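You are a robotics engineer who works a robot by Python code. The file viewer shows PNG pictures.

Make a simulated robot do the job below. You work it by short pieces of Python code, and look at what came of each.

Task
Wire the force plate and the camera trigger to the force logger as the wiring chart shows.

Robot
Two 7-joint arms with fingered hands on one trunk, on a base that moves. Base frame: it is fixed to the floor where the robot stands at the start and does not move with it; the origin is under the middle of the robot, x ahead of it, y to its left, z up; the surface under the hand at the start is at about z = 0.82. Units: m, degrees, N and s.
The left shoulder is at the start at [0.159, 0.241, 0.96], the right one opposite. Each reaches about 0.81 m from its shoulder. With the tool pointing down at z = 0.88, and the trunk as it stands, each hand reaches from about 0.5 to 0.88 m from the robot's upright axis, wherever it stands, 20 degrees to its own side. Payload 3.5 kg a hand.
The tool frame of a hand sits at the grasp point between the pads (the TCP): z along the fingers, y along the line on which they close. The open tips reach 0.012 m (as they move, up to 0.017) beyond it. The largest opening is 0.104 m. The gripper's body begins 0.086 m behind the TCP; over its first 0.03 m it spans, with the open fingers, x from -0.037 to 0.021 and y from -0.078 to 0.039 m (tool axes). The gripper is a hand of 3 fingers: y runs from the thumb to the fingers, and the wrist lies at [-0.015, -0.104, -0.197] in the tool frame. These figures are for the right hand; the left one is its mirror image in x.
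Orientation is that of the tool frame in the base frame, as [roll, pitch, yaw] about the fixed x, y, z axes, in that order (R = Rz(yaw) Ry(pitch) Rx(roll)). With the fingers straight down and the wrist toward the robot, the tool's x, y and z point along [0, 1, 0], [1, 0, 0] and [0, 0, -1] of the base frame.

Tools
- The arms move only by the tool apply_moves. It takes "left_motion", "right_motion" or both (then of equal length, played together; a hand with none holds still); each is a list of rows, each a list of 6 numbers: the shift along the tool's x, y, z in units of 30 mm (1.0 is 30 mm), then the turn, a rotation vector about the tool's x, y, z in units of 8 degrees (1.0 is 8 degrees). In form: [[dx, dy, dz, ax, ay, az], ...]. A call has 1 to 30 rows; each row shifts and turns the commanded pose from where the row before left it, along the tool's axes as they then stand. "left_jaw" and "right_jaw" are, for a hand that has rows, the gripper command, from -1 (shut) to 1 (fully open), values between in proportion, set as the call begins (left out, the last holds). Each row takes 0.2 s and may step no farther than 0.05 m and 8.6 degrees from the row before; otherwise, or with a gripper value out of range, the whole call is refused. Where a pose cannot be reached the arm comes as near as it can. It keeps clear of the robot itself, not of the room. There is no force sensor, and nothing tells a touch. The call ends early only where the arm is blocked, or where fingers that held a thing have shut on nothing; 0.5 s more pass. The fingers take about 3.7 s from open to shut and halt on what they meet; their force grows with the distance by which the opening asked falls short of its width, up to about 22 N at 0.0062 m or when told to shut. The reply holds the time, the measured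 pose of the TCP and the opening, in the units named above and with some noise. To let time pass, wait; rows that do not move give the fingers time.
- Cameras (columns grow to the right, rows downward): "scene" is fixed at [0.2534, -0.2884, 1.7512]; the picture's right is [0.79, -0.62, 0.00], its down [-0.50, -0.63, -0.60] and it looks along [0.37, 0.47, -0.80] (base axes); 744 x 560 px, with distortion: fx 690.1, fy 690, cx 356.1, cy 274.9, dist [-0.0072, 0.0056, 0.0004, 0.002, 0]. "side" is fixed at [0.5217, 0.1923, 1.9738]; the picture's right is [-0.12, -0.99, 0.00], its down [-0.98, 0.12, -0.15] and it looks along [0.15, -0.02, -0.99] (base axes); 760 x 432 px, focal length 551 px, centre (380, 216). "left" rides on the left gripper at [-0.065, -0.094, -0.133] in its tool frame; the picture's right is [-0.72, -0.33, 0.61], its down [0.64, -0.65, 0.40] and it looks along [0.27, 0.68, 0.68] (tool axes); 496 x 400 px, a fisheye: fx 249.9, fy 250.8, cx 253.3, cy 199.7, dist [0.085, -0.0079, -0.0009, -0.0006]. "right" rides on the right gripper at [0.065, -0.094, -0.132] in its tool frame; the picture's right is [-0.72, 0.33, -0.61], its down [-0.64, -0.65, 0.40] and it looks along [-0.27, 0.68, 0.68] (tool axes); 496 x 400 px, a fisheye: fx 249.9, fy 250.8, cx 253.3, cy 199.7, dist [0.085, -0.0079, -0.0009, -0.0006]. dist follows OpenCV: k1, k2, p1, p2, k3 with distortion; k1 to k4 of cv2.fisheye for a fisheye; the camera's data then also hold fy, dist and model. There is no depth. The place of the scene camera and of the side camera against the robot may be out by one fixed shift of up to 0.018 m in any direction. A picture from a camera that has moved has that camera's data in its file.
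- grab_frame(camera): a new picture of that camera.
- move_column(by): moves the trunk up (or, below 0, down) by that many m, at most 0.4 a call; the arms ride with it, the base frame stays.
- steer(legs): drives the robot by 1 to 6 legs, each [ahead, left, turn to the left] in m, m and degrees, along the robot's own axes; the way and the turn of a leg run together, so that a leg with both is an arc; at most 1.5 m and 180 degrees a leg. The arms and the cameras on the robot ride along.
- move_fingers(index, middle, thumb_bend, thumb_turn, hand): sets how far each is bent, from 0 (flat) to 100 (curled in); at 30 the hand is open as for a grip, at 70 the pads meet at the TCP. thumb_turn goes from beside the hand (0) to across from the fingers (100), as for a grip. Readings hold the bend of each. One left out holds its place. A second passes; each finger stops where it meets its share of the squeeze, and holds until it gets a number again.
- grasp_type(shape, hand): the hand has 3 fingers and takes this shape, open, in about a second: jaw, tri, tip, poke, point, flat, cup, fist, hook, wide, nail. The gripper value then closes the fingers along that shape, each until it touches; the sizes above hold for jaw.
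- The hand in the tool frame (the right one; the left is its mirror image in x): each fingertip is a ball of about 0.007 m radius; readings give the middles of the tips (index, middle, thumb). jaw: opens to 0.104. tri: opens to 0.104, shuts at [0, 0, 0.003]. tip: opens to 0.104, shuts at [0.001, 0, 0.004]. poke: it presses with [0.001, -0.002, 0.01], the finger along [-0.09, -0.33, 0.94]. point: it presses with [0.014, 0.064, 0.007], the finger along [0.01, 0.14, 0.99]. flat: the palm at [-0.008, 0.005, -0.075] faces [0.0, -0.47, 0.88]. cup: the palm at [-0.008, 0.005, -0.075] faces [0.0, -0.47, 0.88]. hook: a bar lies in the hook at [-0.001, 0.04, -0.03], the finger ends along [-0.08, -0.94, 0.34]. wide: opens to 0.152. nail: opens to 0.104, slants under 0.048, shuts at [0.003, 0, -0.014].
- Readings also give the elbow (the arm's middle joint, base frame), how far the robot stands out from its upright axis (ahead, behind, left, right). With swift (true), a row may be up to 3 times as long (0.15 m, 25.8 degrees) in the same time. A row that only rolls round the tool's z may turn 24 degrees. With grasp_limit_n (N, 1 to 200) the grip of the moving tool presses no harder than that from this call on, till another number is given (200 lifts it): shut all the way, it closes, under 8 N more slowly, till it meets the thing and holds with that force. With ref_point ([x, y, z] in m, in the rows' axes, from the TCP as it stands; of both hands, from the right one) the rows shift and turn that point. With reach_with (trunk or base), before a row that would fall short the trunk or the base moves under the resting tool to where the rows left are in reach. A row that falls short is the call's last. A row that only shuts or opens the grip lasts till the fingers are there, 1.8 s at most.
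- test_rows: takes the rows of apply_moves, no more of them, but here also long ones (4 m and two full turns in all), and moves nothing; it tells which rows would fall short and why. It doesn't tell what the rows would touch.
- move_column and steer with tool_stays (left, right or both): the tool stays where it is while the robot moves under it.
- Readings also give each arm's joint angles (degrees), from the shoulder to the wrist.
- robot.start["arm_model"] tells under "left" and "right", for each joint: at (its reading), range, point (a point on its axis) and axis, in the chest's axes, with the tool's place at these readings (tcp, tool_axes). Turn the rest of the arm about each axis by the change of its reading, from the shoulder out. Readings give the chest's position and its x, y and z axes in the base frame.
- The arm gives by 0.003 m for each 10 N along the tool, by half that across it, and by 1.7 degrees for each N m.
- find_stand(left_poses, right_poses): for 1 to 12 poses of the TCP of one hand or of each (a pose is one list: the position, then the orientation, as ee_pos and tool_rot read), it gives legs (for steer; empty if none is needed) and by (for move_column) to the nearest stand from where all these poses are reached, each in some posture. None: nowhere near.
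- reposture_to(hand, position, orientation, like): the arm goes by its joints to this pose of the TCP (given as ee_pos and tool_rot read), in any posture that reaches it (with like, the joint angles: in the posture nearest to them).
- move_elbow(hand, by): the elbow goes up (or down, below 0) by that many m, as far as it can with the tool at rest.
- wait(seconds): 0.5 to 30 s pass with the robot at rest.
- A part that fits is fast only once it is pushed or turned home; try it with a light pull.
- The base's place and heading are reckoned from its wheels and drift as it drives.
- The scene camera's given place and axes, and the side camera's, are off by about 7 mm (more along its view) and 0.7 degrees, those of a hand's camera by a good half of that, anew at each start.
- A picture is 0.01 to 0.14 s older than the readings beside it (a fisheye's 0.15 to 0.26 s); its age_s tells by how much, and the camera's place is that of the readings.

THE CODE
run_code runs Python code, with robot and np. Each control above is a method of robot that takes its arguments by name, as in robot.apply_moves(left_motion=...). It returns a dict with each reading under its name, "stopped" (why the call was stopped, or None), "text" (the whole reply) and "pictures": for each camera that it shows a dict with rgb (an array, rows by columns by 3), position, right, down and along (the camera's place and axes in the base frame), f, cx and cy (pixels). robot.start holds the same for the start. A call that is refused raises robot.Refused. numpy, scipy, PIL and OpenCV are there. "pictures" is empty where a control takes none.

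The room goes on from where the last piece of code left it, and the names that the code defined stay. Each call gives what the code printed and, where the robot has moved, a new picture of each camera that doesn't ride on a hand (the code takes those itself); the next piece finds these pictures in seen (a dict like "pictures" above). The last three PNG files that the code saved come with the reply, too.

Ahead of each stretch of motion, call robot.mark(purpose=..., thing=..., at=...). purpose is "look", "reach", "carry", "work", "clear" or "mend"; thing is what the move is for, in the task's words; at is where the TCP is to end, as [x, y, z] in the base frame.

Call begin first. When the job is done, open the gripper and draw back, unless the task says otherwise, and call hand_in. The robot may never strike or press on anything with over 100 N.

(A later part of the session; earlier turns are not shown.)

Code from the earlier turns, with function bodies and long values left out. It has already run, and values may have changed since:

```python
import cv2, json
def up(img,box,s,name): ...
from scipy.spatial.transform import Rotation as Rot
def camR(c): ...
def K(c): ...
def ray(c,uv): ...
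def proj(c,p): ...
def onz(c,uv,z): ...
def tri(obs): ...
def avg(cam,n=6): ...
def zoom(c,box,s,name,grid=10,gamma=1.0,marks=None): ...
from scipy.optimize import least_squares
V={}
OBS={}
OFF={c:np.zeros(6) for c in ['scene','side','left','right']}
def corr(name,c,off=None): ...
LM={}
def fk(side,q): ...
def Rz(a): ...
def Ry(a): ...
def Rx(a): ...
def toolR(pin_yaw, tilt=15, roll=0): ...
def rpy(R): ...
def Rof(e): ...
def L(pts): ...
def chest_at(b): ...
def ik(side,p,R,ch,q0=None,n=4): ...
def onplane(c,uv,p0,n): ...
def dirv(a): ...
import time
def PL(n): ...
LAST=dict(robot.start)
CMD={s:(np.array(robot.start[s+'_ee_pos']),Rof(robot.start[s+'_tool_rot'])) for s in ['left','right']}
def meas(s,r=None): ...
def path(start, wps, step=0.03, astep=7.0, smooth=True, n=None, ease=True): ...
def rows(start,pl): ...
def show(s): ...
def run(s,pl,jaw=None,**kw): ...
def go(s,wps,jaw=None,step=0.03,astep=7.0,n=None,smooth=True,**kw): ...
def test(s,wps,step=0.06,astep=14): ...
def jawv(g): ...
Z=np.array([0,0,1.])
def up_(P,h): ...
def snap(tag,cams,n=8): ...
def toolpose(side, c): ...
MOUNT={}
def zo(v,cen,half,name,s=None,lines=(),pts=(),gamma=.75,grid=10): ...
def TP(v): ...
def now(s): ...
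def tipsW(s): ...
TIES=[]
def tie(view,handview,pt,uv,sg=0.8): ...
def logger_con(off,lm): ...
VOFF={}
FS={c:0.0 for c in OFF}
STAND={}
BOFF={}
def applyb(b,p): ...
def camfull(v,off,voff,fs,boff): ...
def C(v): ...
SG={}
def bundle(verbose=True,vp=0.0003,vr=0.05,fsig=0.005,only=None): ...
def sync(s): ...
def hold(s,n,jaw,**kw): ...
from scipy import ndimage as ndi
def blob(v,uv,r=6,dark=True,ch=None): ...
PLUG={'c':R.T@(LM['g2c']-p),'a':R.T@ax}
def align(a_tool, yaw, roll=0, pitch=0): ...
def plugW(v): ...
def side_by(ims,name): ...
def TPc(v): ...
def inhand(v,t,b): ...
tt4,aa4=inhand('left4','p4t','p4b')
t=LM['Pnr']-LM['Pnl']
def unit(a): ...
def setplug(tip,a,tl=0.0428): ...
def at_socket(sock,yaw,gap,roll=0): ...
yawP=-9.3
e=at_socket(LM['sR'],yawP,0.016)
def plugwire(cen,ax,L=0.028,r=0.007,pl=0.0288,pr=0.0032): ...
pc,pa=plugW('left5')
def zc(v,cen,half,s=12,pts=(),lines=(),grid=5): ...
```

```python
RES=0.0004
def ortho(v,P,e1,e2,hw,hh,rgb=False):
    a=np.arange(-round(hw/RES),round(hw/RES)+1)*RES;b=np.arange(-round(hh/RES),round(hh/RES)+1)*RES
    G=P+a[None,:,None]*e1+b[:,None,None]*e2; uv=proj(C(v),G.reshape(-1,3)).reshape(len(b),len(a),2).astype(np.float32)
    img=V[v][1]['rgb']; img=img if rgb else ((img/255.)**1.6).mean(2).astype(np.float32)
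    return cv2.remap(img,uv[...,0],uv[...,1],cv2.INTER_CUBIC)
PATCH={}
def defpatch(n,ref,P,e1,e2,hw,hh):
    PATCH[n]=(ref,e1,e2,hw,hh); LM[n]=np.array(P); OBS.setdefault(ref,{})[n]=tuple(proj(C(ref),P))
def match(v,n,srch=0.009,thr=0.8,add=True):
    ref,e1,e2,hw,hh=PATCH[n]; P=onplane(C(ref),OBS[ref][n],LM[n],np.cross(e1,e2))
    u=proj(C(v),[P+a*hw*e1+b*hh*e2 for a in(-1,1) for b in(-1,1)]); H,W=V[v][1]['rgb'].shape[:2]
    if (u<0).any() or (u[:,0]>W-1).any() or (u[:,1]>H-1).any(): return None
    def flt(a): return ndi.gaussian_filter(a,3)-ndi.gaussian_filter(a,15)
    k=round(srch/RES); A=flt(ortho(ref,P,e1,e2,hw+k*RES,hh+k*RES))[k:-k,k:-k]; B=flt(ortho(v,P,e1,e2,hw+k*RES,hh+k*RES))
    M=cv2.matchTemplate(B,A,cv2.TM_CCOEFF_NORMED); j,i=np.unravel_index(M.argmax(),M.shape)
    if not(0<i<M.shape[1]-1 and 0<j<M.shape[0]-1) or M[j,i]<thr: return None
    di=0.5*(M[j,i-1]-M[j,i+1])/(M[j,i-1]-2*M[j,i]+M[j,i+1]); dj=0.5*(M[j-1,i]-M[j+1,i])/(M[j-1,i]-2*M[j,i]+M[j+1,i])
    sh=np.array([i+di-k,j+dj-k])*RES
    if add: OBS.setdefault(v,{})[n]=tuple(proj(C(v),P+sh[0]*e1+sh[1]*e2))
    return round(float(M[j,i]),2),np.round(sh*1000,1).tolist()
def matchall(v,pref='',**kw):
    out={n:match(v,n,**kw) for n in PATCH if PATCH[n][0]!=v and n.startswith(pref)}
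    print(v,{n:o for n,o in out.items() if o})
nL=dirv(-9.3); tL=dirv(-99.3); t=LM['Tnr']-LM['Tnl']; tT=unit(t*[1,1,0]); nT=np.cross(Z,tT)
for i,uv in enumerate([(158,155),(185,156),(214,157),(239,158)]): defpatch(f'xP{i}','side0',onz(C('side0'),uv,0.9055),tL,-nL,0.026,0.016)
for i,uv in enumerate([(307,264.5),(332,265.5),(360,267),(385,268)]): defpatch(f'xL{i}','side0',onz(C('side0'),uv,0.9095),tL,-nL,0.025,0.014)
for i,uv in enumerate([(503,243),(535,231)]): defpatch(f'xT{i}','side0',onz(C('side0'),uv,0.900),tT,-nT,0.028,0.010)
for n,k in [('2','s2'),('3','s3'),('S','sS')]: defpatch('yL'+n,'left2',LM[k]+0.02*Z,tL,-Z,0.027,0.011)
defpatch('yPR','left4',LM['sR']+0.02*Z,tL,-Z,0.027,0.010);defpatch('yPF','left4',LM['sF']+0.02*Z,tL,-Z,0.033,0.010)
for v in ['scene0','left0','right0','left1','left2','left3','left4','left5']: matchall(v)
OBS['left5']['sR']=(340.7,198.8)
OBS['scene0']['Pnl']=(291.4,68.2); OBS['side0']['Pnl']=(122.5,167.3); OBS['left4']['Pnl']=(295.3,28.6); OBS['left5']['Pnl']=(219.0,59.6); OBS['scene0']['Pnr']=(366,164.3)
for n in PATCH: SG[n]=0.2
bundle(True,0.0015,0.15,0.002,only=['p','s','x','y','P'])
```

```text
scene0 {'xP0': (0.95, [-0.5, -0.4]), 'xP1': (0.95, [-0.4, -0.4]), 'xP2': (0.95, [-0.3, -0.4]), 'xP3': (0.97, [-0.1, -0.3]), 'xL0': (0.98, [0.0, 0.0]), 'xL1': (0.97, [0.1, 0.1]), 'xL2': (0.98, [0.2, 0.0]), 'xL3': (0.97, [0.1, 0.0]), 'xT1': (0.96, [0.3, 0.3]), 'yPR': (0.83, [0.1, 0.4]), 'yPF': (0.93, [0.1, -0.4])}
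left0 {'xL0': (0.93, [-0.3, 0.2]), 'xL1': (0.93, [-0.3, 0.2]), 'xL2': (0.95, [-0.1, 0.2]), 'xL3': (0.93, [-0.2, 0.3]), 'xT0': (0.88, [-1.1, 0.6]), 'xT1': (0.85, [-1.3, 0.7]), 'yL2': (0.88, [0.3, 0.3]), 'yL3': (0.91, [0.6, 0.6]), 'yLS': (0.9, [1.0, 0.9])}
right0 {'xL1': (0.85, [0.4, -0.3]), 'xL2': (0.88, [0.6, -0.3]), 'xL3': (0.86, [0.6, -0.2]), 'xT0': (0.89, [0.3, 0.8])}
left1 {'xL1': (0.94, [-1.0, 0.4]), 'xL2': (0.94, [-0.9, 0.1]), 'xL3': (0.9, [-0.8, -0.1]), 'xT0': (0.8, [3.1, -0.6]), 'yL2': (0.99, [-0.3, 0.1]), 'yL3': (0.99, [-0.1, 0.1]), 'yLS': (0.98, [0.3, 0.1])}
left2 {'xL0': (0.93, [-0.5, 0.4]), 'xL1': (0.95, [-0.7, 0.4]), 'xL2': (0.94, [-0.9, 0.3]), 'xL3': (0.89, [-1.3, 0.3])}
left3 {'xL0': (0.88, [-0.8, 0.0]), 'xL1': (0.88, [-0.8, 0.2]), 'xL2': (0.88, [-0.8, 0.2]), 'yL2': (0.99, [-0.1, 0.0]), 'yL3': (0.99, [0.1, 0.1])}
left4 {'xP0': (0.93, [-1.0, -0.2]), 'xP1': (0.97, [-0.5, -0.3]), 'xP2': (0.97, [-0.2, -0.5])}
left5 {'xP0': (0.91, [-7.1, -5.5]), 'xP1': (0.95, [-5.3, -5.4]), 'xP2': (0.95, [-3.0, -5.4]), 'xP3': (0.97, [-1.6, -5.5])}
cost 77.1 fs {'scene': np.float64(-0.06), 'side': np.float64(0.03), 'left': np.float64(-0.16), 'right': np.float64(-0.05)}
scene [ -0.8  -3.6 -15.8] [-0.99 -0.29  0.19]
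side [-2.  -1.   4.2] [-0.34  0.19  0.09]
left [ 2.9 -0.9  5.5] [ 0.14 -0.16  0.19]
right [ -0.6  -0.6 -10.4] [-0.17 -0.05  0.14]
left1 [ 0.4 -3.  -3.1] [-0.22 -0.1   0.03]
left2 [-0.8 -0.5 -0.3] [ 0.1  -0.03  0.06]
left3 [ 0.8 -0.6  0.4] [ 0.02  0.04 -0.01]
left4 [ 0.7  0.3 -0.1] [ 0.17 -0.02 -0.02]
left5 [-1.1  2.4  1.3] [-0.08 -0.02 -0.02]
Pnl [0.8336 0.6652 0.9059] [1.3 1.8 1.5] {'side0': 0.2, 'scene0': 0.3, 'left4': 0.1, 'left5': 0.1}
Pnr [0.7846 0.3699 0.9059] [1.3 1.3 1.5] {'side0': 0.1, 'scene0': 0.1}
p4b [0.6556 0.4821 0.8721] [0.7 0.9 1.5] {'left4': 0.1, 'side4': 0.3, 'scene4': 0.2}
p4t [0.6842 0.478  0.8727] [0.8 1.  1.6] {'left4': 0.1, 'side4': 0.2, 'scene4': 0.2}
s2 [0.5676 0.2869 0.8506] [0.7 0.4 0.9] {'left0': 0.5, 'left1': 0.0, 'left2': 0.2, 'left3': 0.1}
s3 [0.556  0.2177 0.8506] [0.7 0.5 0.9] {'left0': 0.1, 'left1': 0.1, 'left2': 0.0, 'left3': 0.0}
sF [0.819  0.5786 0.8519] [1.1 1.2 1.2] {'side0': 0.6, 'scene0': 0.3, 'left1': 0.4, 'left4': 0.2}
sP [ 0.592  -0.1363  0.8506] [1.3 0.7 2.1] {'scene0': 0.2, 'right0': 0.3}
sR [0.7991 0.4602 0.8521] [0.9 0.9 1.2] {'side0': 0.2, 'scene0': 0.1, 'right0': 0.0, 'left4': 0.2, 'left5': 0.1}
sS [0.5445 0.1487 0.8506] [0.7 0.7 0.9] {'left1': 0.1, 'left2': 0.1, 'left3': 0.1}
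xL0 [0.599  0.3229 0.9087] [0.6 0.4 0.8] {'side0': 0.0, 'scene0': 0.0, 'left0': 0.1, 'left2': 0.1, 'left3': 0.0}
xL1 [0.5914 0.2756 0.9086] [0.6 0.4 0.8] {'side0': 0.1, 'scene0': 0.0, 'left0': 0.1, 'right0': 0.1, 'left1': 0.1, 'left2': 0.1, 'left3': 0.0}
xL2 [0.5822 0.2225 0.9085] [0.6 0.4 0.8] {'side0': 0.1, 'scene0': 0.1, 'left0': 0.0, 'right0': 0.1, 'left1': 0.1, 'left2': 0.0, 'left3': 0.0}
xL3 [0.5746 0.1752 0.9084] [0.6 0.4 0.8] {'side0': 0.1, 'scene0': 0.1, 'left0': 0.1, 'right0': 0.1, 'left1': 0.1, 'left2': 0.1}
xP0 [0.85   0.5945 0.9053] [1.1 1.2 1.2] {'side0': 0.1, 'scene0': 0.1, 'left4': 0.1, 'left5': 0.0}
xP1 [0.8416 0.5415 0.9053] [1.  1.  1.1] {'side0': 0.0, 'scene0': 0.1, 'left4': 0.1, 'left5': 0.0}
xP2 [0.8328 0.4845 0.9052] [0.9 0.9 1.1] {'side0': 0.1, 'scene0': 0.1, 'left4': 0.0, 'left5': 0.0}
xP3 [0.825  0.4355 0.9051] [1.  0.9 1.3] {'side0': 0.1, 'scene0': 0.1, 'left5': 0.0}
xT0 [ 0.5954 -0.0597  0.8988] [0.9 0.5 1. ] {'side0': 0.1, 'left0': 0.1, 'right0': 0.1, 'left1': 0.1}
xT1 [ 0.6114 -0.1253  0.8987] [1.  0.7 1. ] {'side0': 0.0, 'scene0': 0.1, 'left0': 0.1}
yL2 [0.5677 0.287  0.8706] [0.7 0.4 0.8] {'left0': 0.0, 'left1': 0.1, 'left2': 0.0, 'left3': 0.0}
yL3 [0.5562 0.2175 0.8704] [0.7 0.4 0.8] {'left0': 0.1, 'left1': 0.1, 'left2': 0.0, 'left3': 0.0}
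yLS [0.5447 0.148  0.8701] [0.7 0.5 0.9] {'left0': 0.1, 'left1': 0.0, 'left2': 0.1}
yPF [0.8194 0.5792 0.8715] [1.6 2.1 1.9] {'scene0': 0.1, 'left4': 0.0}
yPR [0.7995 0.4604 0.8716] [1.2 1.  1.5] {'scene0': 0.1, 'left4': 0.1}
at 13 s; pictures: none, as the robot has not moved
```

```python
tt4,aa4=inhand('left4','p4t','p4b'); setplug(tt4,0.6*aa4+0.4*PLUG['a'])
def plugW(v):
    p,R=TPc(v); return p+R@PLUG['c'],R@PLUG['a']
def offs(v,sock,yaw):
    p,R=TPc(v); d=p+R@PLUG['t']-sock; a=R@PLUG['a']
    print('tip - socket: along %.1f left %.1f up %.1f mm; yaw err %.1f pitch %.1f'%(d@dirv(yaw)*1e3,d@dirv(yaw+90)*1e3,d[2]*1e3,np.degrees(np.arctan2(a[1],a[0]))-yaw,np.degrees(np.arcsin(a[2]))))
    return d
offs('left5',LM['sR'],yawP)
for v in ['left0','left1','left2','left3','left4','left5']: print(v,np.round(TPc(v)[0],4),np.round((TPc(v)[0]-TP(v)[0])*1e3,1),np.round(np.degrees(Rot.from_matrix(TPc(v)[1]@TP(v)[1].T).as_rotvec()),2))
pc,pa=plugW('left5'); tp=pc+0.0428*pa
print(proj(C('side5'),[tp,tp-0.01*pa]),proj(C('left5'),tp),proj(C('side4'),[LM['p4t'],LM['p4t']-0.01*pa]))
np.set_printoptions(linewidth=200)
print(V['side5'][1]['rgb'][184:195,229:239].mean(2).astype(int)); print(V['side4'][1]['rgb'][230:242,223:233].mean(2).astype(int))
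```

```text
len 0.0288224463009399
yaw -8.182442931508229 pitch 1.2190208730159744 tip [-0.0439 -0.0001  0.0127] base [-0.0154 -0.0007  0.0088] fit-reported [ 0.6 -0.2 -0.2]
tip - socket: along -21.0 left -0.1 up -0.6 mm; yaw err 0.2 pitch 0.5
left0 [0.4535 0.3104 1.1017] [ 0.5  0.6 -2. ] [-0.08  0.06 -0.04]
left1 [0.5233 0.3461 0.934 ] [-2.2 -1.3  3.1] [0.14 0.09 0.18]
left2 [0.5055 0.3567 0.8569] [0.7 0.  1. ] [-0.   -0.1  -0.08]
left3 [0.5    0.355  0.8338] [ 0.1 -1.1 -0.5] [-0.03  0.02 -0.03]
left4 [0.6394 0.4854 0.8785] [ 0.6 -0.2 -0.2] [ 0.14 -0.08 -0.06]
left5 [0.7338 0.4716 0.8576] [-2.7  0.  -1.6] [-0.04  0.03  0.06]
[[233.954705   187.79053807]
 [233.59160839 192.56048343]] [315.43406927 218.17136311] [[227.84706724 232.49144963]
 [227.46508623 237.46611114]]
[[ 56  54  54  53  55  57  57  68  69  70]
 [ 55  55  55  52  55  55  55  65  65  66]
 [ 59  60  58  54  49  60  54  66  70  71]
 [ 62  63  63  56  51 107  66  72  77  77]
 [ 66  66  65  63  68 138  66  81  81  81]
 [ 68  68  67  66  66 145  62  85  87  86]
 [ 69  69  67  68  67 153  49  89  87  85]
 [ 72  71  69  65  73 179  60  89  91  87]
 [ 74  74  72  64  82 204  69  89  89  86]
 [ 76  75  74  62 140 158  70  90  94  94]
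 [ 79  80  78  71 172 138  87  99  92  90]]
[[131 132 135 134 136 137 138 139 141 141]
 [131 131 132 133 137 138 139 140 141 141]
 [131 131 131 135 139 144 143 141 141 141]
 [130 130 133 130  73  99  98 147 141 141]
 [129 129 134 118  74 156  82 149 141 141]
 [129 128 132 105  89 172  76 149 142 140]
 [127 127 134 101  93 223  84 147 142 140]
 [126 126 132  96 104 235  85 148 141 141]
 [125 126 131  90 128 201  96 146 141 141]
 [125 124 128 100 163 158 110 143 141 140]
 [124 124 126  97 185 134 116 144 140 140]
 [123 122 123  92 184 127 126 143 141 140]]
at 13 s; pictures: none, as the robot has not moved
```

```python
snap('5b',['left']); 
print({n:match('left5b',n,add=False) for n in ['xP1','xP3']},V['left5b'][1]['position'],V['left5'][1]['position'])
LAST.update(robot.wait(seconds=0.5)); show('left')
snap('6',['left','side','scene'])
print({n:match('left6',n,add=False) for n in ['xP1','xP3']},V['left6'][1]['position'])
print(V['side6'][1]['rgb'][184:195,229:239].mean(2).astype(int))
side_by([zc('left6',(330,205),24,14,pts=[LM['sR']]),zc('left6',LM['Pnl'],24,14,pts=[LM['Pnl'],LM['sF']])],'b.png')
```

```text
{'xP1': (0.97, [-3.7, -3.7]), 'xP3': (0.98, [-1.3, -3.7])} [0.7641 0.3716 1.0001] [0.7641 0.3716 1.0001]
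left pos [0.7372 0.4723 0.8575] err mm [-0.5  1.  -0.4] rot err [ 0.06 -0.28 -0.12] gap 0.0089 bend [68.0, 67.0, 66.0, 100.0] tips [[-0.0076, 0.0107, 0.0034], [0.0096, 0.0108, 0.0026], [-0.0003, -0.0117, 0.003]] q [121.4, 40.6, -86.6, 54.4, 52.5, -94.3, 91.5] elb [0.4053, 0.4179, 0.9968] chest [0.1405, -0.0009, 0.9673] t 13.3
{'xP1': (0.97, [-2.9, 1.1]), 'xP3': (0.98, [-1.4, 0.9])} [0.7636 0.3717 0.9998]
[[ 55  55  54  53  56  58  59  66  68  68]
 [ 55  55  55  52  56  55  58  64  64  66]
 [ 60  60  60  52  56  61  54  71  70  71]
 [ 64  64  64  51  69  86  48  73  75  76]
 [ 67  68  67  65  77  80  56  86  80  80]
 [ 69  69  66  71  64 128  58  85  86  86]
 [ 70  70  69  65  66 148  62  90  85  84]
 [ 72  72  70  62  77 151  67  91  90  89]
 [ 74  74  74  56 105 133  76  94  88  87]
 [ 77  77  77  56 136 108  67 101  94  93]
 [ 79  80  80  58 159  95  83  99  92  91]]
at 13 s; pictures: scene, side, b.png
```

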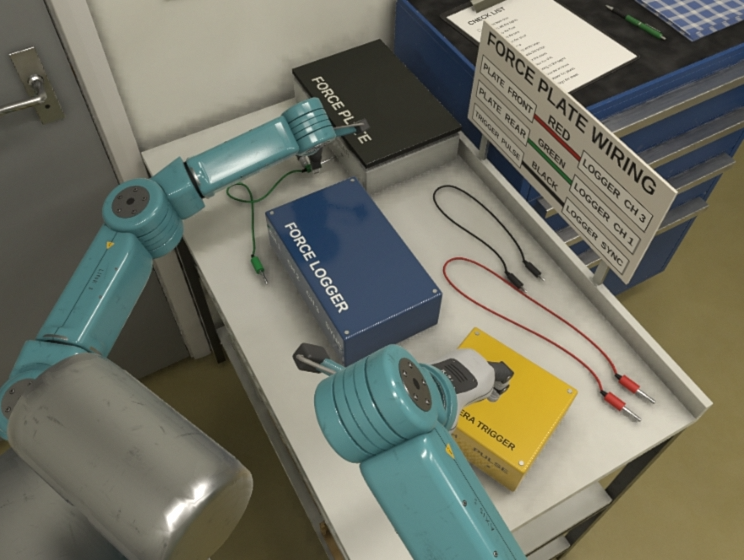

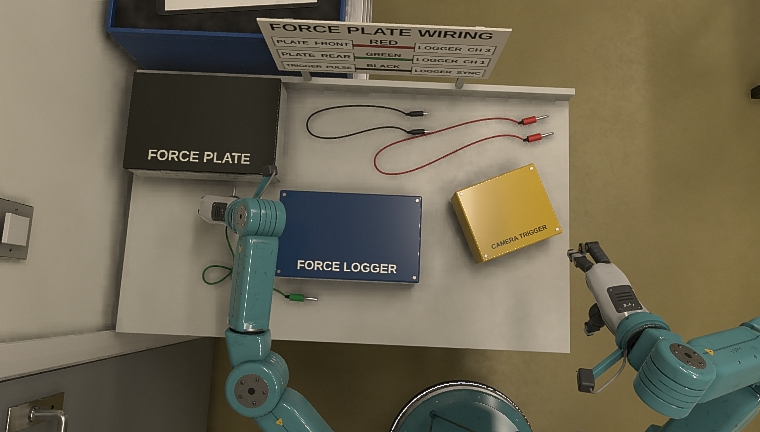

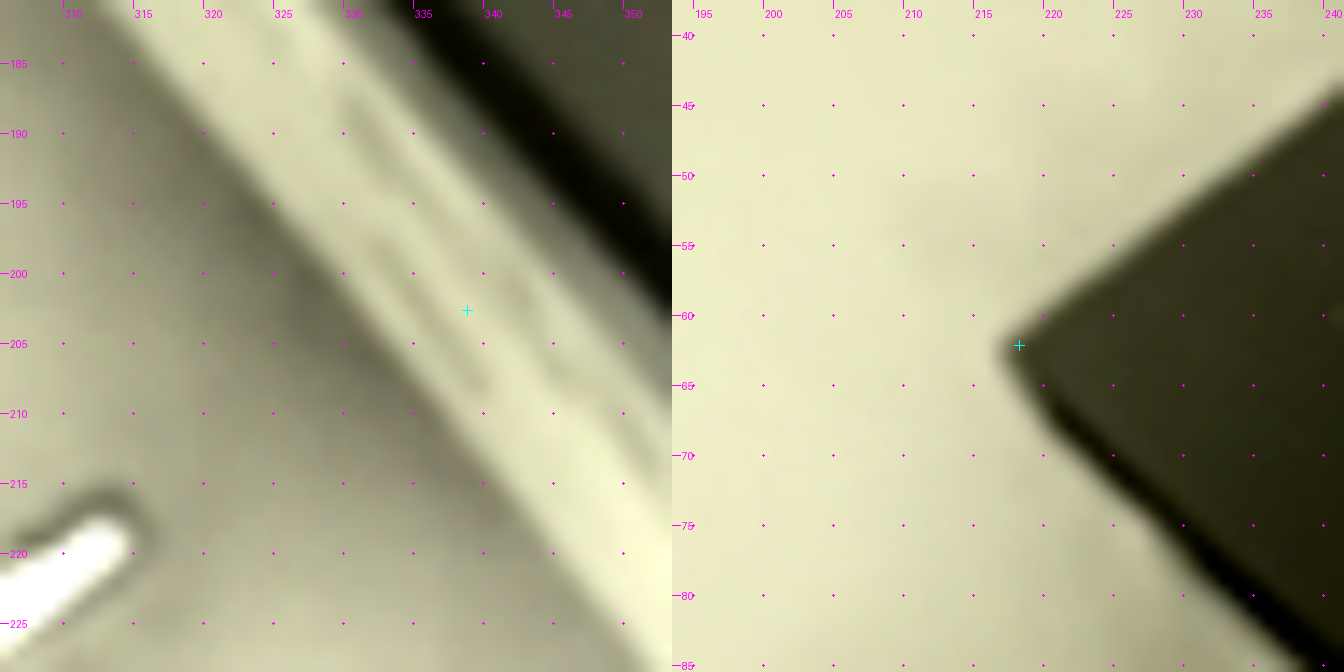

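```python
import inspect
STALE={'left1','left2','left4','left5'}
def bundle(verbose=True,vp=0.0005,vr=0.08,fsig=0.001,only=None,nf=25):
    cams=list(OFF); hv=[v for v in OBS if V[v][0] in('left','right')]; bs=list(BOFF)
    names=sorted({n for v in OBS for n in OBS[v]}); names=[n for n in names if sum(n in OBS[v] for v in OBS)>=2]
    x0=np.concatenate([OFF[c] for c in cams]+[[FS[c] for c in cams]]+[VOFF.get(v,np.zeros(6)) for v in hv]+[BOFF[b] for b in bs]+[LM[n] if n in LM else tri([(C(v),OBS[v][n]) for v in OBS if n in OBS[v]])[0] for n in names])
    k1=28+6*len(hv); k=k1+6*len(bs)
    def unpack(x): return {c:x[6*i:6*i+6] for i,c in enumerate(cams)},{v:x[28+6*i:34+6*i] for i,v in enumerate(hv)},dict(zip(cams,x[24:28])),{b:x[k1+6*i:k1+6*i+6] for i,b in enumerate(bs)},{n:x[k+3*i:k+3+3*i] for i,n in enumerate(names)}
    cache={}
    D={v:(lambda ns:(ns,np.array([OBS[v][n] for n in ns]),np.array([[SG.get((v,n),SG.get(n,0.3))] for n in ns])))([n for n in OBS[v] if n in names]) for v in OBS}
    def rob(r): return np.sign(r)*np.sqrt(8*(np.sqrt(1+r*r/4)-1)) if False else r/(1+(r/2.5)**2)**0.25
    def getc(v,off,voff,fs,bo):
        cn=V[v][0]; key=(v,off[cn].tobytes(),voff[v].tobytes() if v in voff else 0,fs[cn],bo[STAND[v]].tobytes() if STAND.get(v,0) in bo else 0)
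        if key not in cache: cache[key]=camfull(v,off,voff,fs,bo)
        return key,cache[key]
    def res(x):
        off,voff,fs,bo,lm=unpack(x); r=[]; cc={v:getc(v,off,voff,fs,bo) for v in set(OBS)|{t[0] for t in TIES}}
        for v,(ns,uv,sg) in D.items():
            if not ns: continue
            Pp=np.array([lm[n] for n in ns]); key=(cc[v][0],Pp.tobytes())
            if key not in cache: cache[key]=rob(((proj(cc[v][1],Pp).reshape(-1,2)-uv)/sg).ravel())
            r.append(cache[key])
        for c in cams:
            sp,sr=(0.011,0.6) if c in('scene','side') else (0.004,0.4)
            r+= [off[c][:3]/sp/np.array([1,1,1.6]),off[c][3:]/np.radians(sr),[fs[c]/fsig]]
        for v in hv: r+=[voff[v][:3]/(0.003 if v in STALE else vp),voff[v][3:]/np.radians(0.5 if v in STALE else vr)]
        for b in bs: r.append(bo[b]/np.array([.01,.01,.0005,.0005,.0005,.02]))
        for g in (['Lfl','Lfr','Lnl','Lnr'],['Tfl','Tfr','Tnl','Tnr'],['g1c','g2c','r1c','r2c'],['Pnl','Pnr'],['sF','sR']):
            z=np.array([lm[n][2] for n in g if n in lm]); r.append((z-z.mean())/0.0003)
        r+=[rob((proj(cc[v][1],p)-uv)/sg) for v,p,uv,sg in TIES if V[v][0] in('side','scene')]
        r+=[rob((proj(corr(*V[v],off[V[v][0]]),p)-uv)/sg) for v,p,uv,sg in TIES if V[v][0] in('left','right')]
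        r.append(logger_con(off,lm))
        return np.concatenate(r)
    s=least_squares(res,x0,method='lm',x_scale=0.001,max_nfev=8*len(x0),xtol=1e-6,ftol=1e-4)
    off,voff,fs,bo,lm=unpack(s.x); OFF.update(off); LM.update(lm); VOFF.update(voff); FS.update(fs); BOFF.update(bo)
    sd=np.sqrt(np.diag(np.linalg.inv(s.jac.T@s.jac)))
    print('cost',round(s.cost,1))
    for i,c in enumerate(cams): print(c,np.round(off[c][:3]*1000,1),np.round(np.degrees(off[c][3:]),2))
    for v in hv[-4:]: print(v,np.round((TPc(v)[0]-TP(v)[0])*1e3,1),np.round(np.degrees(voff[v][3:]),2))
    for b in bs: print('stand',b,np.round(bo[b][:3]*1000,1),np.round(np.degrees(bo[b][3:]),2))
    if verbose:
        for i,n in enumerate(names):
            if only and not any(n.startswith(o) for o in only): continue
            e={v:float(np.round(np.linalg.norm(proj(C(v),lm[n])-OBS[v][n]),1)) for v in OBS if n in OBS[v]}
            print(n,np.round(lm[n],4),np.round(sd[k+3*i:k+3+3*i]*1000,1),e)
matchall('left6','xP')
OBS['left6'].update({'sR':(336.0,203.2),'Pnl':(216.6,62.3),'p6t':(315.3,217.9)})
OBS['side6']={'p6t':(233.9,186.2)}
for v in ['left4']: 
    for n in ['p4t','p4b']: SG[(v,n)]=1.0
t0=time.time(); bundle(only=['p','s','g']); print(time.time()-t0)
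tt4,aa4=inhand('left4','p4t','p4b')
p,R=TPc('left6'); print(R.T@(LM['p6t']-p)); d=LM['p6t']-LM['sR']; print(d@dirv(yawP),d@dirv(yawP+90),d[2])
setplug(tt4,PLUG['a']); offs('left6',LM['sR'],yawP)
```

```text
left6 {'xP0': (0.94, [-3.7, 1.2]), 'xP1': (0.97, [-2.9, 1.1]), 'xP2': (0.97, [-2.1, 1.0]), 'xP3': (0.98, [-1.4, 0.9])}
cost 64.7
scene [  0.5  -2.  -16.6] [-0.85 -0.37  0.07]
side [0.6 0.8 3.6] [-0.24  0.03 -0.03]
left [ 3.1 -1.7  4.9] [ 0.12 -0.22  0.16]
right [ -0.1  -0.2 -11.3] [-0.05 -0.13  0.15]
left3 [-0.2 -0.4  0.1] [0.03 0.02 0.  ]
left4 [-0.6  0.4  0.4] [ 0.31  0.01 -0.13]
left5 [-4.   0.6 -0.4] [-0.08  0.01 -0.01]
left6 [ 0.3 -0.2 -0.1] [ 0.03  0.   -0.  ]
g1c [0.5366 0.3426 0.8283] [0.5 0.4 0.9] {'side0': 0.0, 'scene0': 0.2, 'left0': 0.1, 'left1': 0.2, 'left2': 0.1}
g1t [0.5237 0.301  0.8262] [0.8 0.6 1.4] {'side0': 0.1, 'scene0': 0.2, 'left0': 0.5, 'left1': 0.2, 'left2': 0.2}
g2c [0.4991 0.354  0.8283] [0.5 0.5 1. ] {'scene0': 0.2, 'left0': 0.1, 'left1': 0.1}
g2t [0.4859 0.3127 0.8262] [0.8 0.5 1.6] {'side0': 0.2, 'scene0': 0.3, 'left0': 0.5, 'left1': 0.4, 'left2': 0.2}
p4b [0.6553 0.4828 0.8731] [0.6 0.9 1.5] {'left4': 0.7, 'side4': 0.2, 'scene4': 0.1}
p4t [0.6835 0.4784 0.8742] [0.7 1.  1.6] {'left4': 0.4, 'side4': 0.2, 'scene4': 0.1}
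p6t [0.7818 0.4644 0.8526] [0.6 1.2 2. ] {'left6': 0.1, 'side6': 0.2}
s2 [0.5675 0.2872 0.8518] [0.6 0.4 0.9] {'left0': 0.5, 'left1': 0.0, 'left2': 0.1, 'left3': 0.1}
s3 [0.556  0.2179 0.8518] [0.6 0.5 0.9] {'left0': 0.1, 'left1': 0.1, 'left2': 0.0, 'left3': 0.0}
sF [0.8183 0.5797 0.8536] [0.8 1.  1. ] {'side0': 0.6, 'scene0': 0.3, 'left1': 0.3, 'left4': 0.2}
sP [ 0.593  -0.1359  0.851 ] [1.3 0.7 2.1] {'scene0': 0.2, 'right0': 0.3}
sR [0.7983 0.461  0.8538] [0.6 0.7 1. ] {'side0': 0.1, 'scene0': 0.1, 'right0': 0.1, 'left4': 0.2, 'left5': 0.2, 'left6': 0.3}
sS [0.5445 0.1489 0.8517] [0.7 0.8 0.9] {'left1': 0.1, 'left2': 0.1, 'left3': 0.1}
1.9164369106292725
len 0.028590948056367145
yaw -8.713957444566194 pitch 2.2180407973366907 tip [-0.0446 -0.0002  0.012 ] base [-0.0162 -0.0005  0.0086] fit-reported [-0.6  0.4  0.4]
[-0.0443527   0.00088322  0.01297183]
-0.01689460576794205 0.0007278243078213992 -0.0011720032749892306
tip - socket: along -16.8 left -0.4 up -0.2 mm; yaw err 0.1 pitch 0.6
at 13 s; pictures: none, as the robot has not moved
```

```python
setplug((tt4+R.T@(LM['p6t']-p))/2,PLUG['a']); d=offs('left6',LM['sR'],yawP)
sync('left'); n_=dirv(yawP); p0,Rc=CMD['left']; mouth=p0-d
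robot.mark(purpose='work',thing='green plug into PLATE REAR',at=[float(v) for v in mouth+0.029*n_])
run('left',[(mouth+x*1e-3*n_,Rc) for x in [-12,-7,-3.5,-1,1,3,5,8,8]])
snap('7',['left','side'],4)
print((now('left')[0]-mouth)*1e3)
pc,pa=plugW('left7')
zo('left7',pc+0.02*pa,50,'a.png',lines=plugwire(pc,pa),pts=[LM['sR']])
print(match('left7','xP1',add=False),match('side7','xP1',add=False))
```

```text
tip - socket: along -16.9 left 0.2 up -0.7 mm; yaw err 0.1 pitch 0.6
left pos [0.7621 0.4661 0.8588] err mm [ 1.4 -1.5 -0.9] rot err [0.12 0.13 0.02] gap 0.0089 bend [68.0, 68.0, 66.0, 100.0] tips [[-0.0072, 0.0098, 0.0034], [0.0096, 0.0108, 0.0026], [-0.002, -0.0113, 0.0031]] q [121.4, 32.3, -86.3, 39.5, 51.7, -90.2, 86.2] elb [0.424, 0.3755, 1.0039] chest [0.1406, -0.0009, 0.9673] t 15.3
[10.16662551 -2.39995723  0.34041229]
(0.98, [1.9, -3.0]) (1.0, [0.0, 0.0])
at 15 s; pictures: scene, side, a.png
```

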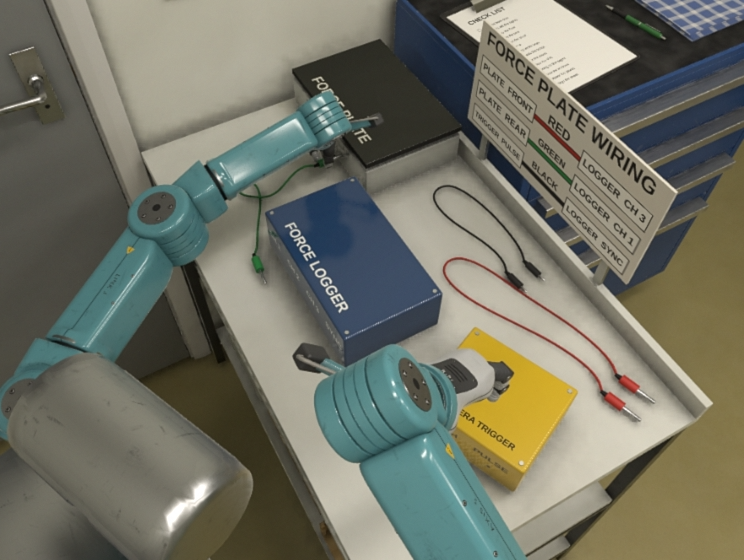

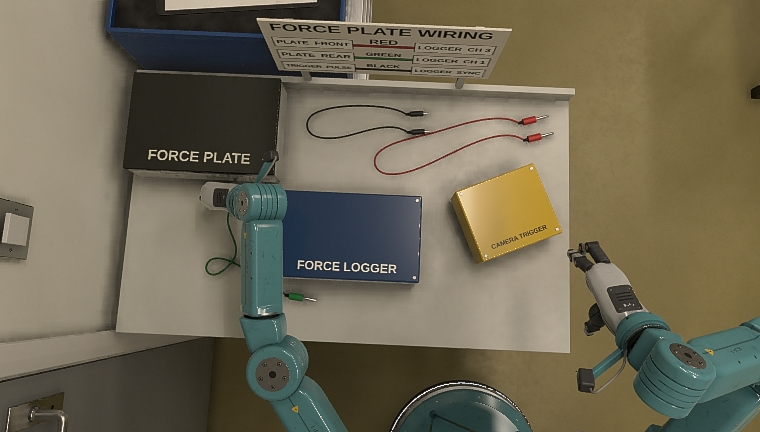

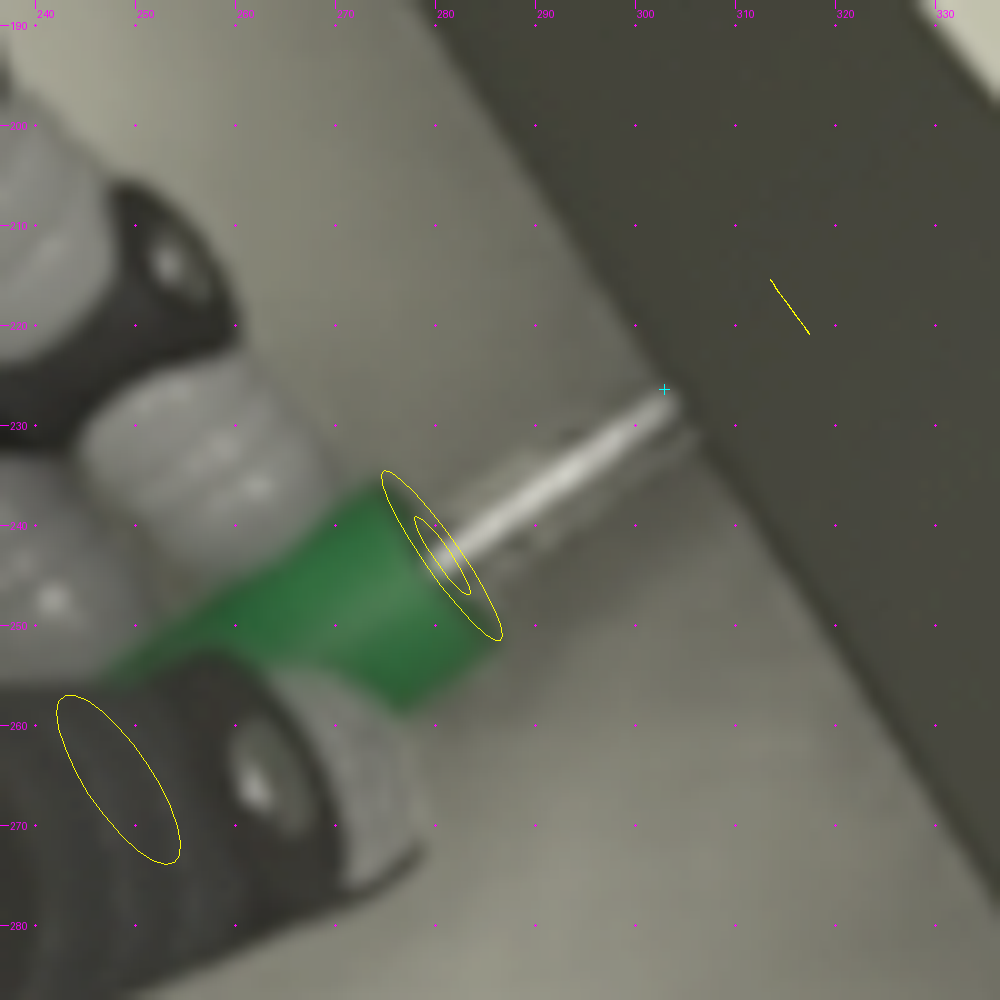

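```python
def locate(v,pref='',vp=0.0015,vr=0.2,extra=None,skip=()):
    for it in range(2):
        OBS[v]=dict(extra or {})
        for n in PATCH:
            if any(n.startswith(p) for p in pref.split(',')) and PATCH[n][0]!=v and n not in skip: match(v,n,thr=0.85)
        ns=[n for n in OBS[v] if n in LM]
        if not ns: print('no ties'); return
        def f(x):
            c=camfull(v,OFF,{v:x},FS,BOFF); r=((proj(c,[LM[n] for n in ns]).reshape(-1,2)-[OBS[v][n] for n in ns])/0.25).ravel()
            return np.r_[r/(1+(r/2.5)**2)**.25,x[:3]/vp,x[3:]/np.radians(vr)]
        s=least_squares(f,VOFF.get(v,np.zeros(6)),x_scale=0.001); VOFF[v]=s.x
    print(v,ns,'cost %.1f'%s.cost,'fit-reported',np.round((TPc(v)[0]-TP(v)[0])*1e3,1),np.round(np.degrees(s.x[3:]),2))
locate('left7','xP'); d=offs('left7',LM['sR'],yawP)
print(robot.test_rows(left_motion=rows(CMD['left'],[(mouth+x*1e-3*n_,Rc) for x in [20,30,34]]))['text'])
run('left',[(mouth+x*1e-3*n_,Rc) for x in [11,15,19,23,26,28.5,30.5,30.5,30.5]])
snap('8',['left','side','scene'],4)
print((now('left')[0]-mouth)*1e3)
locate('left8','xP'); d=offs('left8',LM['sR'],yawP)
pc,pa=plugW('left8')
zo('left8',pc+0.01*pa,50,'a.png',lines=plugwire(pc,pa),pts=[LM['sR']])
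side_by([zc('scene8',LM['sR'],24,14,pts=[LM['sR']]),zc('side8',LM['sR'],24,14,pts=[LM['sR']])],'b.png')
print(match('side8','xP1',add=False),match('side8','xP0',add=False))
```

```text
left7 ['xP0', 'xP1', 'xP2', 'xP3'] cost 2.3 fit-reported [-2.9  1.3  0.5] [-0.05 -0.13 -0.04]
tip - socket: along 7.0 left 0.3 up 0.7 mm; yaw err 0.2 pitch 0.4
left hand would fall short: row 2, 3 (row 2: the arm is stretched; short by 0.003 m and 0.0 degrees; the last pose is in reach with the trunk moved by -0.05 m; with reach_with the robot looks for a place from which the rows are in reach)
left fingertips at the last pose, as now bent (base frame): [[0.797, 0.471, 0.857], [0.781, 0.475, 0.855], [0.789, 0.451, 0.857]]
left pos [0.7774 0.4659 0.8595] err mm [-5.5  1.9 -0.2] rot err [0.08 0.44 0.4 ] gap 0.008 bend [70.0, 68.0, 67.0, 100.0] tips [[-0.0052, 0.0093, 0.0029], [0.0104, 0.0098, 0.003], [0.0014, -0.0122, 0.0032]] q [121.5, 18.0, -82.6, 10.8, 48.4, -81.7, 74.9] elb [0.4503, 0.3064, 1.0088] chest [0.139, -0.0009, 0.9679] t 16.9
[25.46890301 -2.54918464  1.26242086]
left8 ['xP0', 'xP1', 'xP2', 'xP3'] cost 1.1 fit-reported [-1.7  0.5  0.2] [-0.09 -0.12 -0.1 ]
tip - socket: along 23.4 left 2.2 up 1.3 mm; yaw err 0.5 pitch 0.3
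(1.0, [0.0, 0.0]) (1.0, [-0.0, -0.0])
at 17 s; pictures: scene, side, a.png, b.png
```

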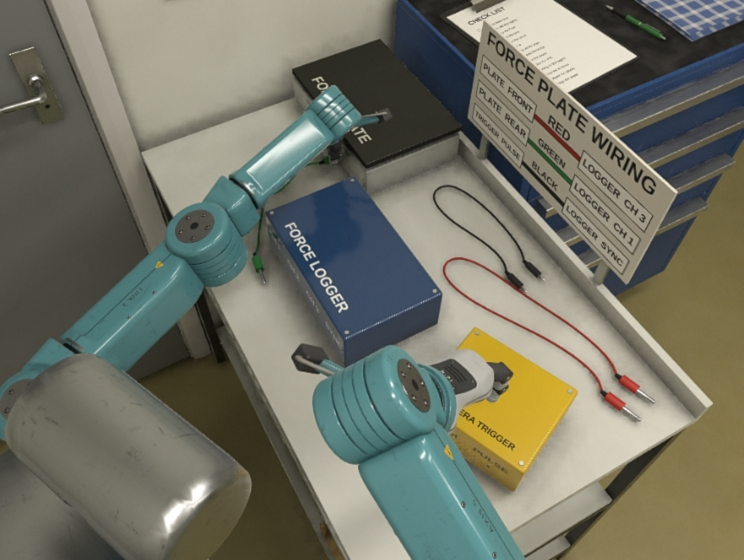

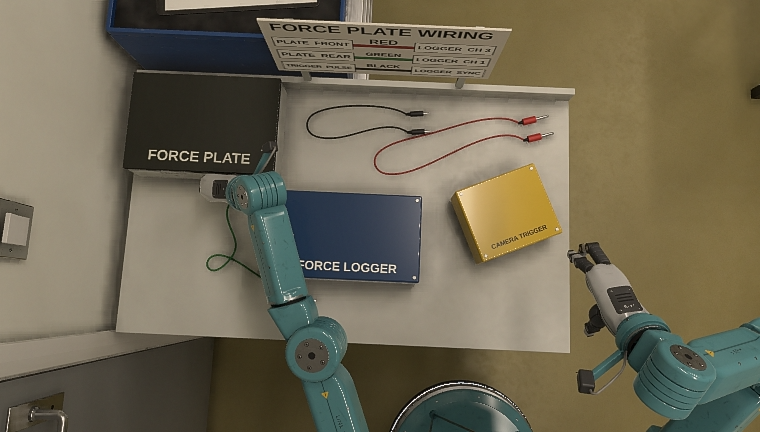

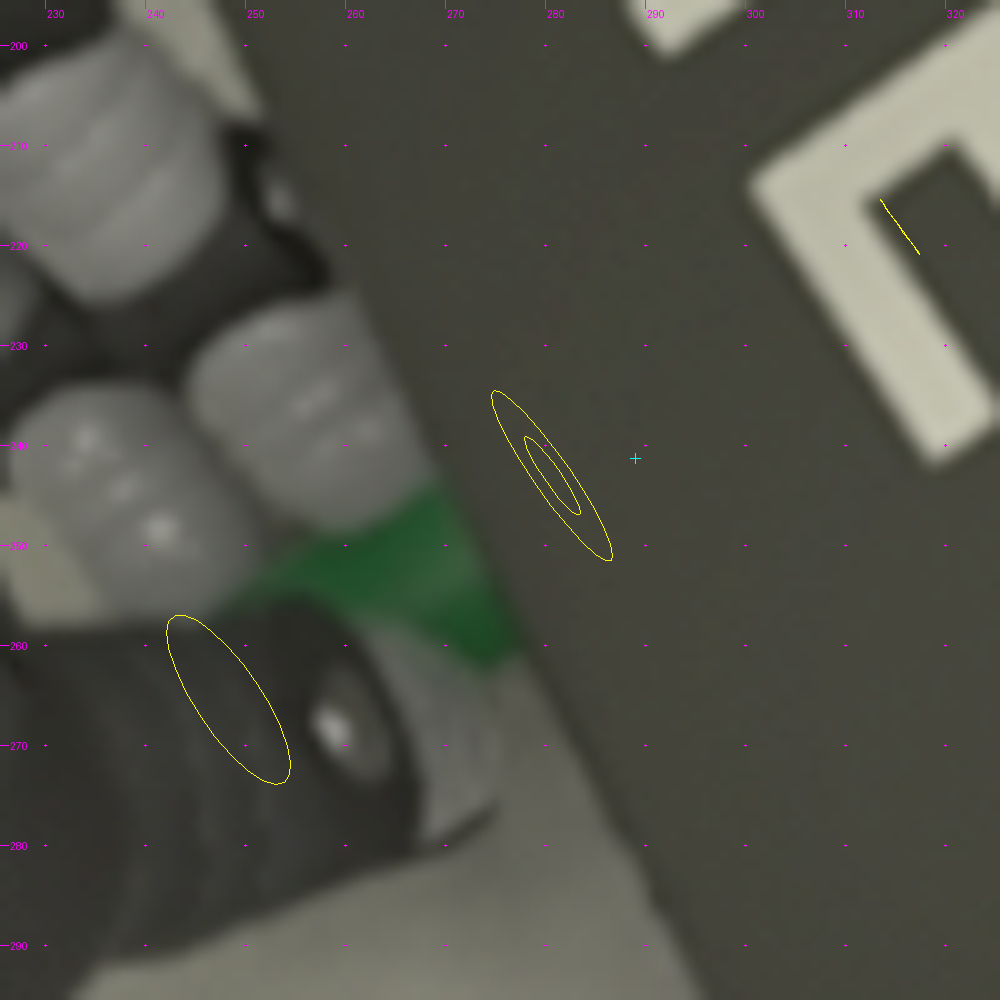

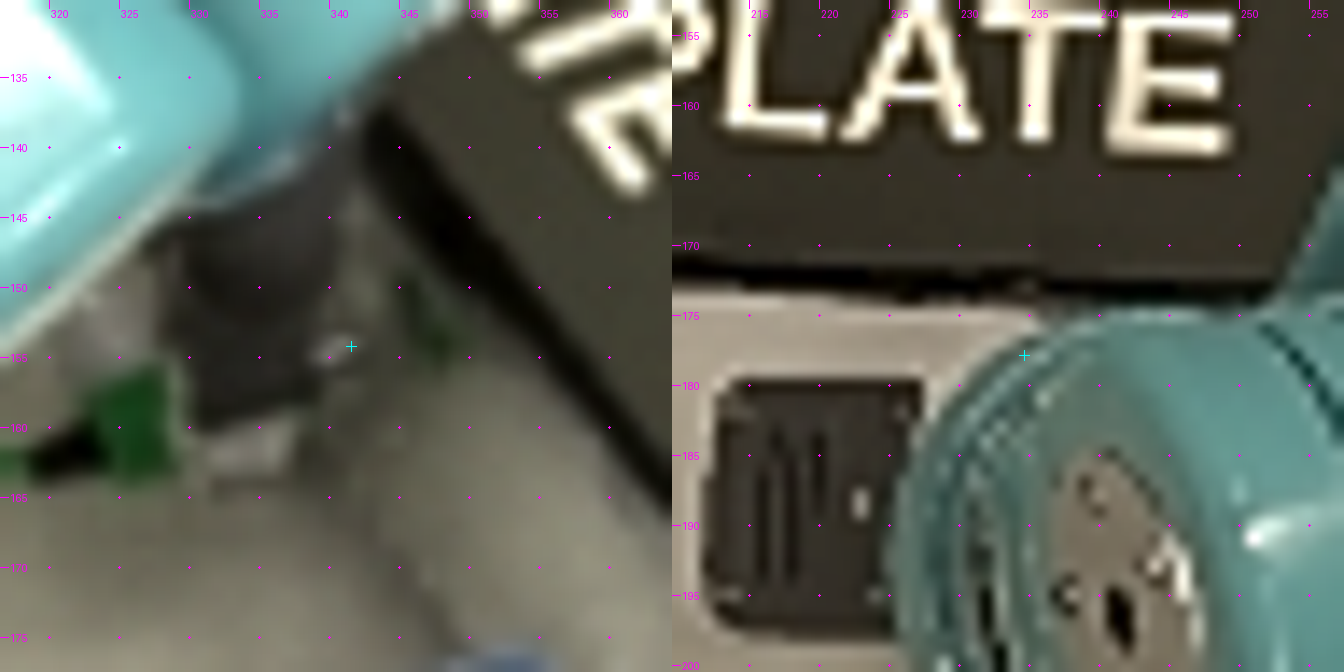

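```python
print(LAST['text'][:400])
def aimtips(s):
    out=[]
    for k in range(10):
        d=np.ones(3)*k*1e-4; R=CMD[s][1]
        r=robot.test_rows(**{s+'_motion':[[float(x) for x in R.T@d/0.03]+[0,0,0]]})
        out.append(np.array(r[s+' fingertips at the last pose, as now bent (base frame)'])-d)
    return np.mean(out,0)
A=aimtips('left'); tl=np.array(LAST['left_fingertips'])
print('aim-mouth',((A-tl@Rc.T)-mouth)*1e3, (CMD['left'][0]-mouth)*1e3)
def about(P,pt,ax,deg,shift=0):
    Q=Rot.from_rotvec(unit(ax)*np.radians(deg)).as_matrix(); return (pt+Q@(P[0]-pt)+shift,Q@P[1])
for deg in [0,6,10,14]:
    w=[about((mouth+x*1e-3*n_,Rc),LM['sR'],n_,deg) for x in [28,32,36,40]]
    print(deg,np.round(w[0][1][:,2],2),robot.test_rows(left_motion=rows(CMD['left'],w))['text'].split('\n')[0], ik('left',*w[2],chest_at((0,0,0)),q0=LAST['left_joint angles'],n=1))
```

```text
clock: 16.9
left_ee_pos: [0.7774, 0.4659, 0.8595]
left_tool_rot: [-180.0, 8.0, 170.2]
left_finger_gap: 0.008
left_shape: jaw
left_bend: [70.0, 68.0, 67.0, 100.0]
left_fingertips: [[-0.0052, 0.0093, 0.0029], [0.0104, 0.0098, 0.003], [0.0014, -0.0122, 0.0032]]
left_joint angles: [121.5, 18.0, -82.6, 10.8, 48.4, -81.7, 74.9]
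left_elbow: [0.4503, 0.3064, 1.0088]
left hand out of reach, approached as f
aim-mouth [[27.89966806 -5.55325582 -0.72398579]
 [28.48339401 -5.17575647 -0.43302344]
 [27.48943123 -4.94163404 -0.45760499]] [30.09909935 -4.92891654  0.        ]
0 [ 0.14 -0.03 -0.99] left hand would fall short: row 3, 4 (row 3: the arm is stretched; short by 0.006 m and 0.0 degrees; the last pose is in reach with the trunk moved by -0.05 m; with reach_with the robot looks for a place from which the rows are in reach) (np.float64(4.5), array([121,  18, -83,  11,  49, -80,  76]), array([0.45, 0.31, 1.01]))
6 [ 0.16  0.08 -0.98] every row is in reach (np.float64(0.0), array([119,  21, -77,  22,  37, -85,  80]), array([0.45, 0.32, 1.  ]))
10 [ 0.17  0.14 -0.97] every row is in reach (np.float64(0.0), array([117,  24, -78,  30,  34, -87,  85]), array([0.45, 0.34, 0.99]))
14 [ 0.18  0.21 -0.96] every row is in reach (np.float64(0.0), array([117,  25, -81,  35,  33, -89,  88]), array([0.44, 0.34, 0.98]))
at 17 s; pictures: scene, side
```

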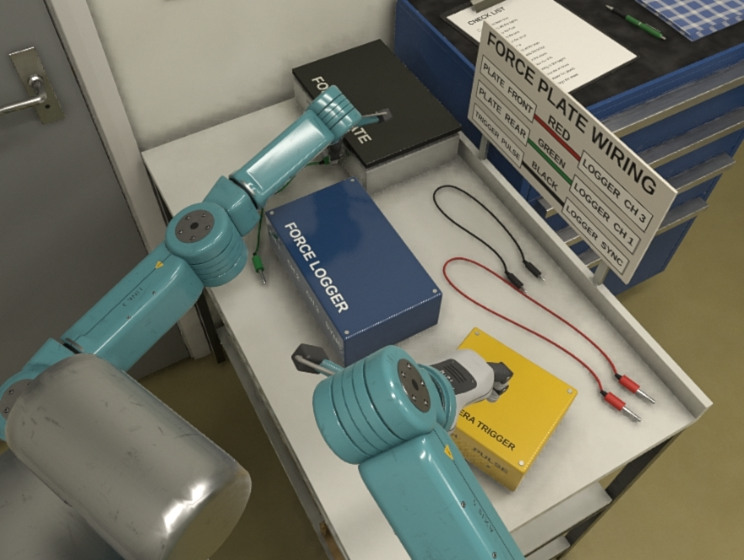

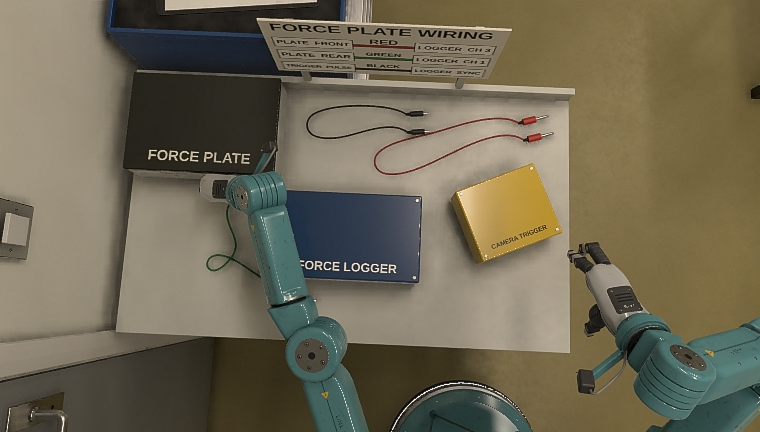

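```python
CMD['left']=(mouth+np.array([27.96,-5.2,-0.5])*1e-3,Rc)
axp=mouth+Rc@PLUG['t']
def ins(x,deg=10): return about((mouth+x*1e-3*n_+np.array([0,-0.5,-0.7])*1e-3,Rc),axp,n_,deg)
run('left',[ins(28,3),ins(28,7),ins(29,10),ins(30.5),ins(32),ins(32),ins(32)])
snap('9',['left','side','scene'],4)
print((now('left')[0]-CMD['left'][0])*1e3)
locate('left9','xP'); d=offs('left9',LM['sR'],yawP)
pc,pa=plugW('left9')
zo('left9',pc+0.0*pa,50,'a.png',lines=plugwire(pc,pa),pts=[LM['sR']])
home=plugwire(LM['sR']-0.014*n_,n_)[:2]
side_by([zc('scene9',LM['sR'],24,14,pts=[LM['sR']],lines=home),zc('scene8',LM['sR'],24,14,pts=[LM['sR']],lines=home)],'b.png')
print(match('side9','xP1',add=False),match('side9','xP0',add=False))
```

```text
left pos [0.7814 0.4634 0.8651] err mm [-2.9  1.   6.2] rot err [ 0.09 -0.06  0.08] gap 0.0076 bend [71.0, 69.0, 67.0, 100.0] tips [[-0.005, 0.0057, 0.0026], [0.0108, 0.01, 0.0031], [0.0012, -0.0075, 0.0005]] q [121.1, 25.9, -91.8, 34.1, 46.0, -86.9, 88.4] elb [0.4399, 0.3467, 1.0021] chest [0.1401, 0.0006, 0.9679] t 18.4
[-1.26111599 -1.20555232  6.2524887 ]
left9 ['xP0', 'xP1', 'xP2', 'xP3'] cost 0.9 fit-reported [-1.5  1.   0.1] [-0.04 -0.04  0.01]
tip - socket: along 29.0 left -0.8 up 5.6 mm; yaw err 0.2 pitch 0.6
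(1.0, [0.0, -0.0]) (1.0, [-0.0, -0.0])
at 18 s; pictures: scene, side, a.png, b.png
```

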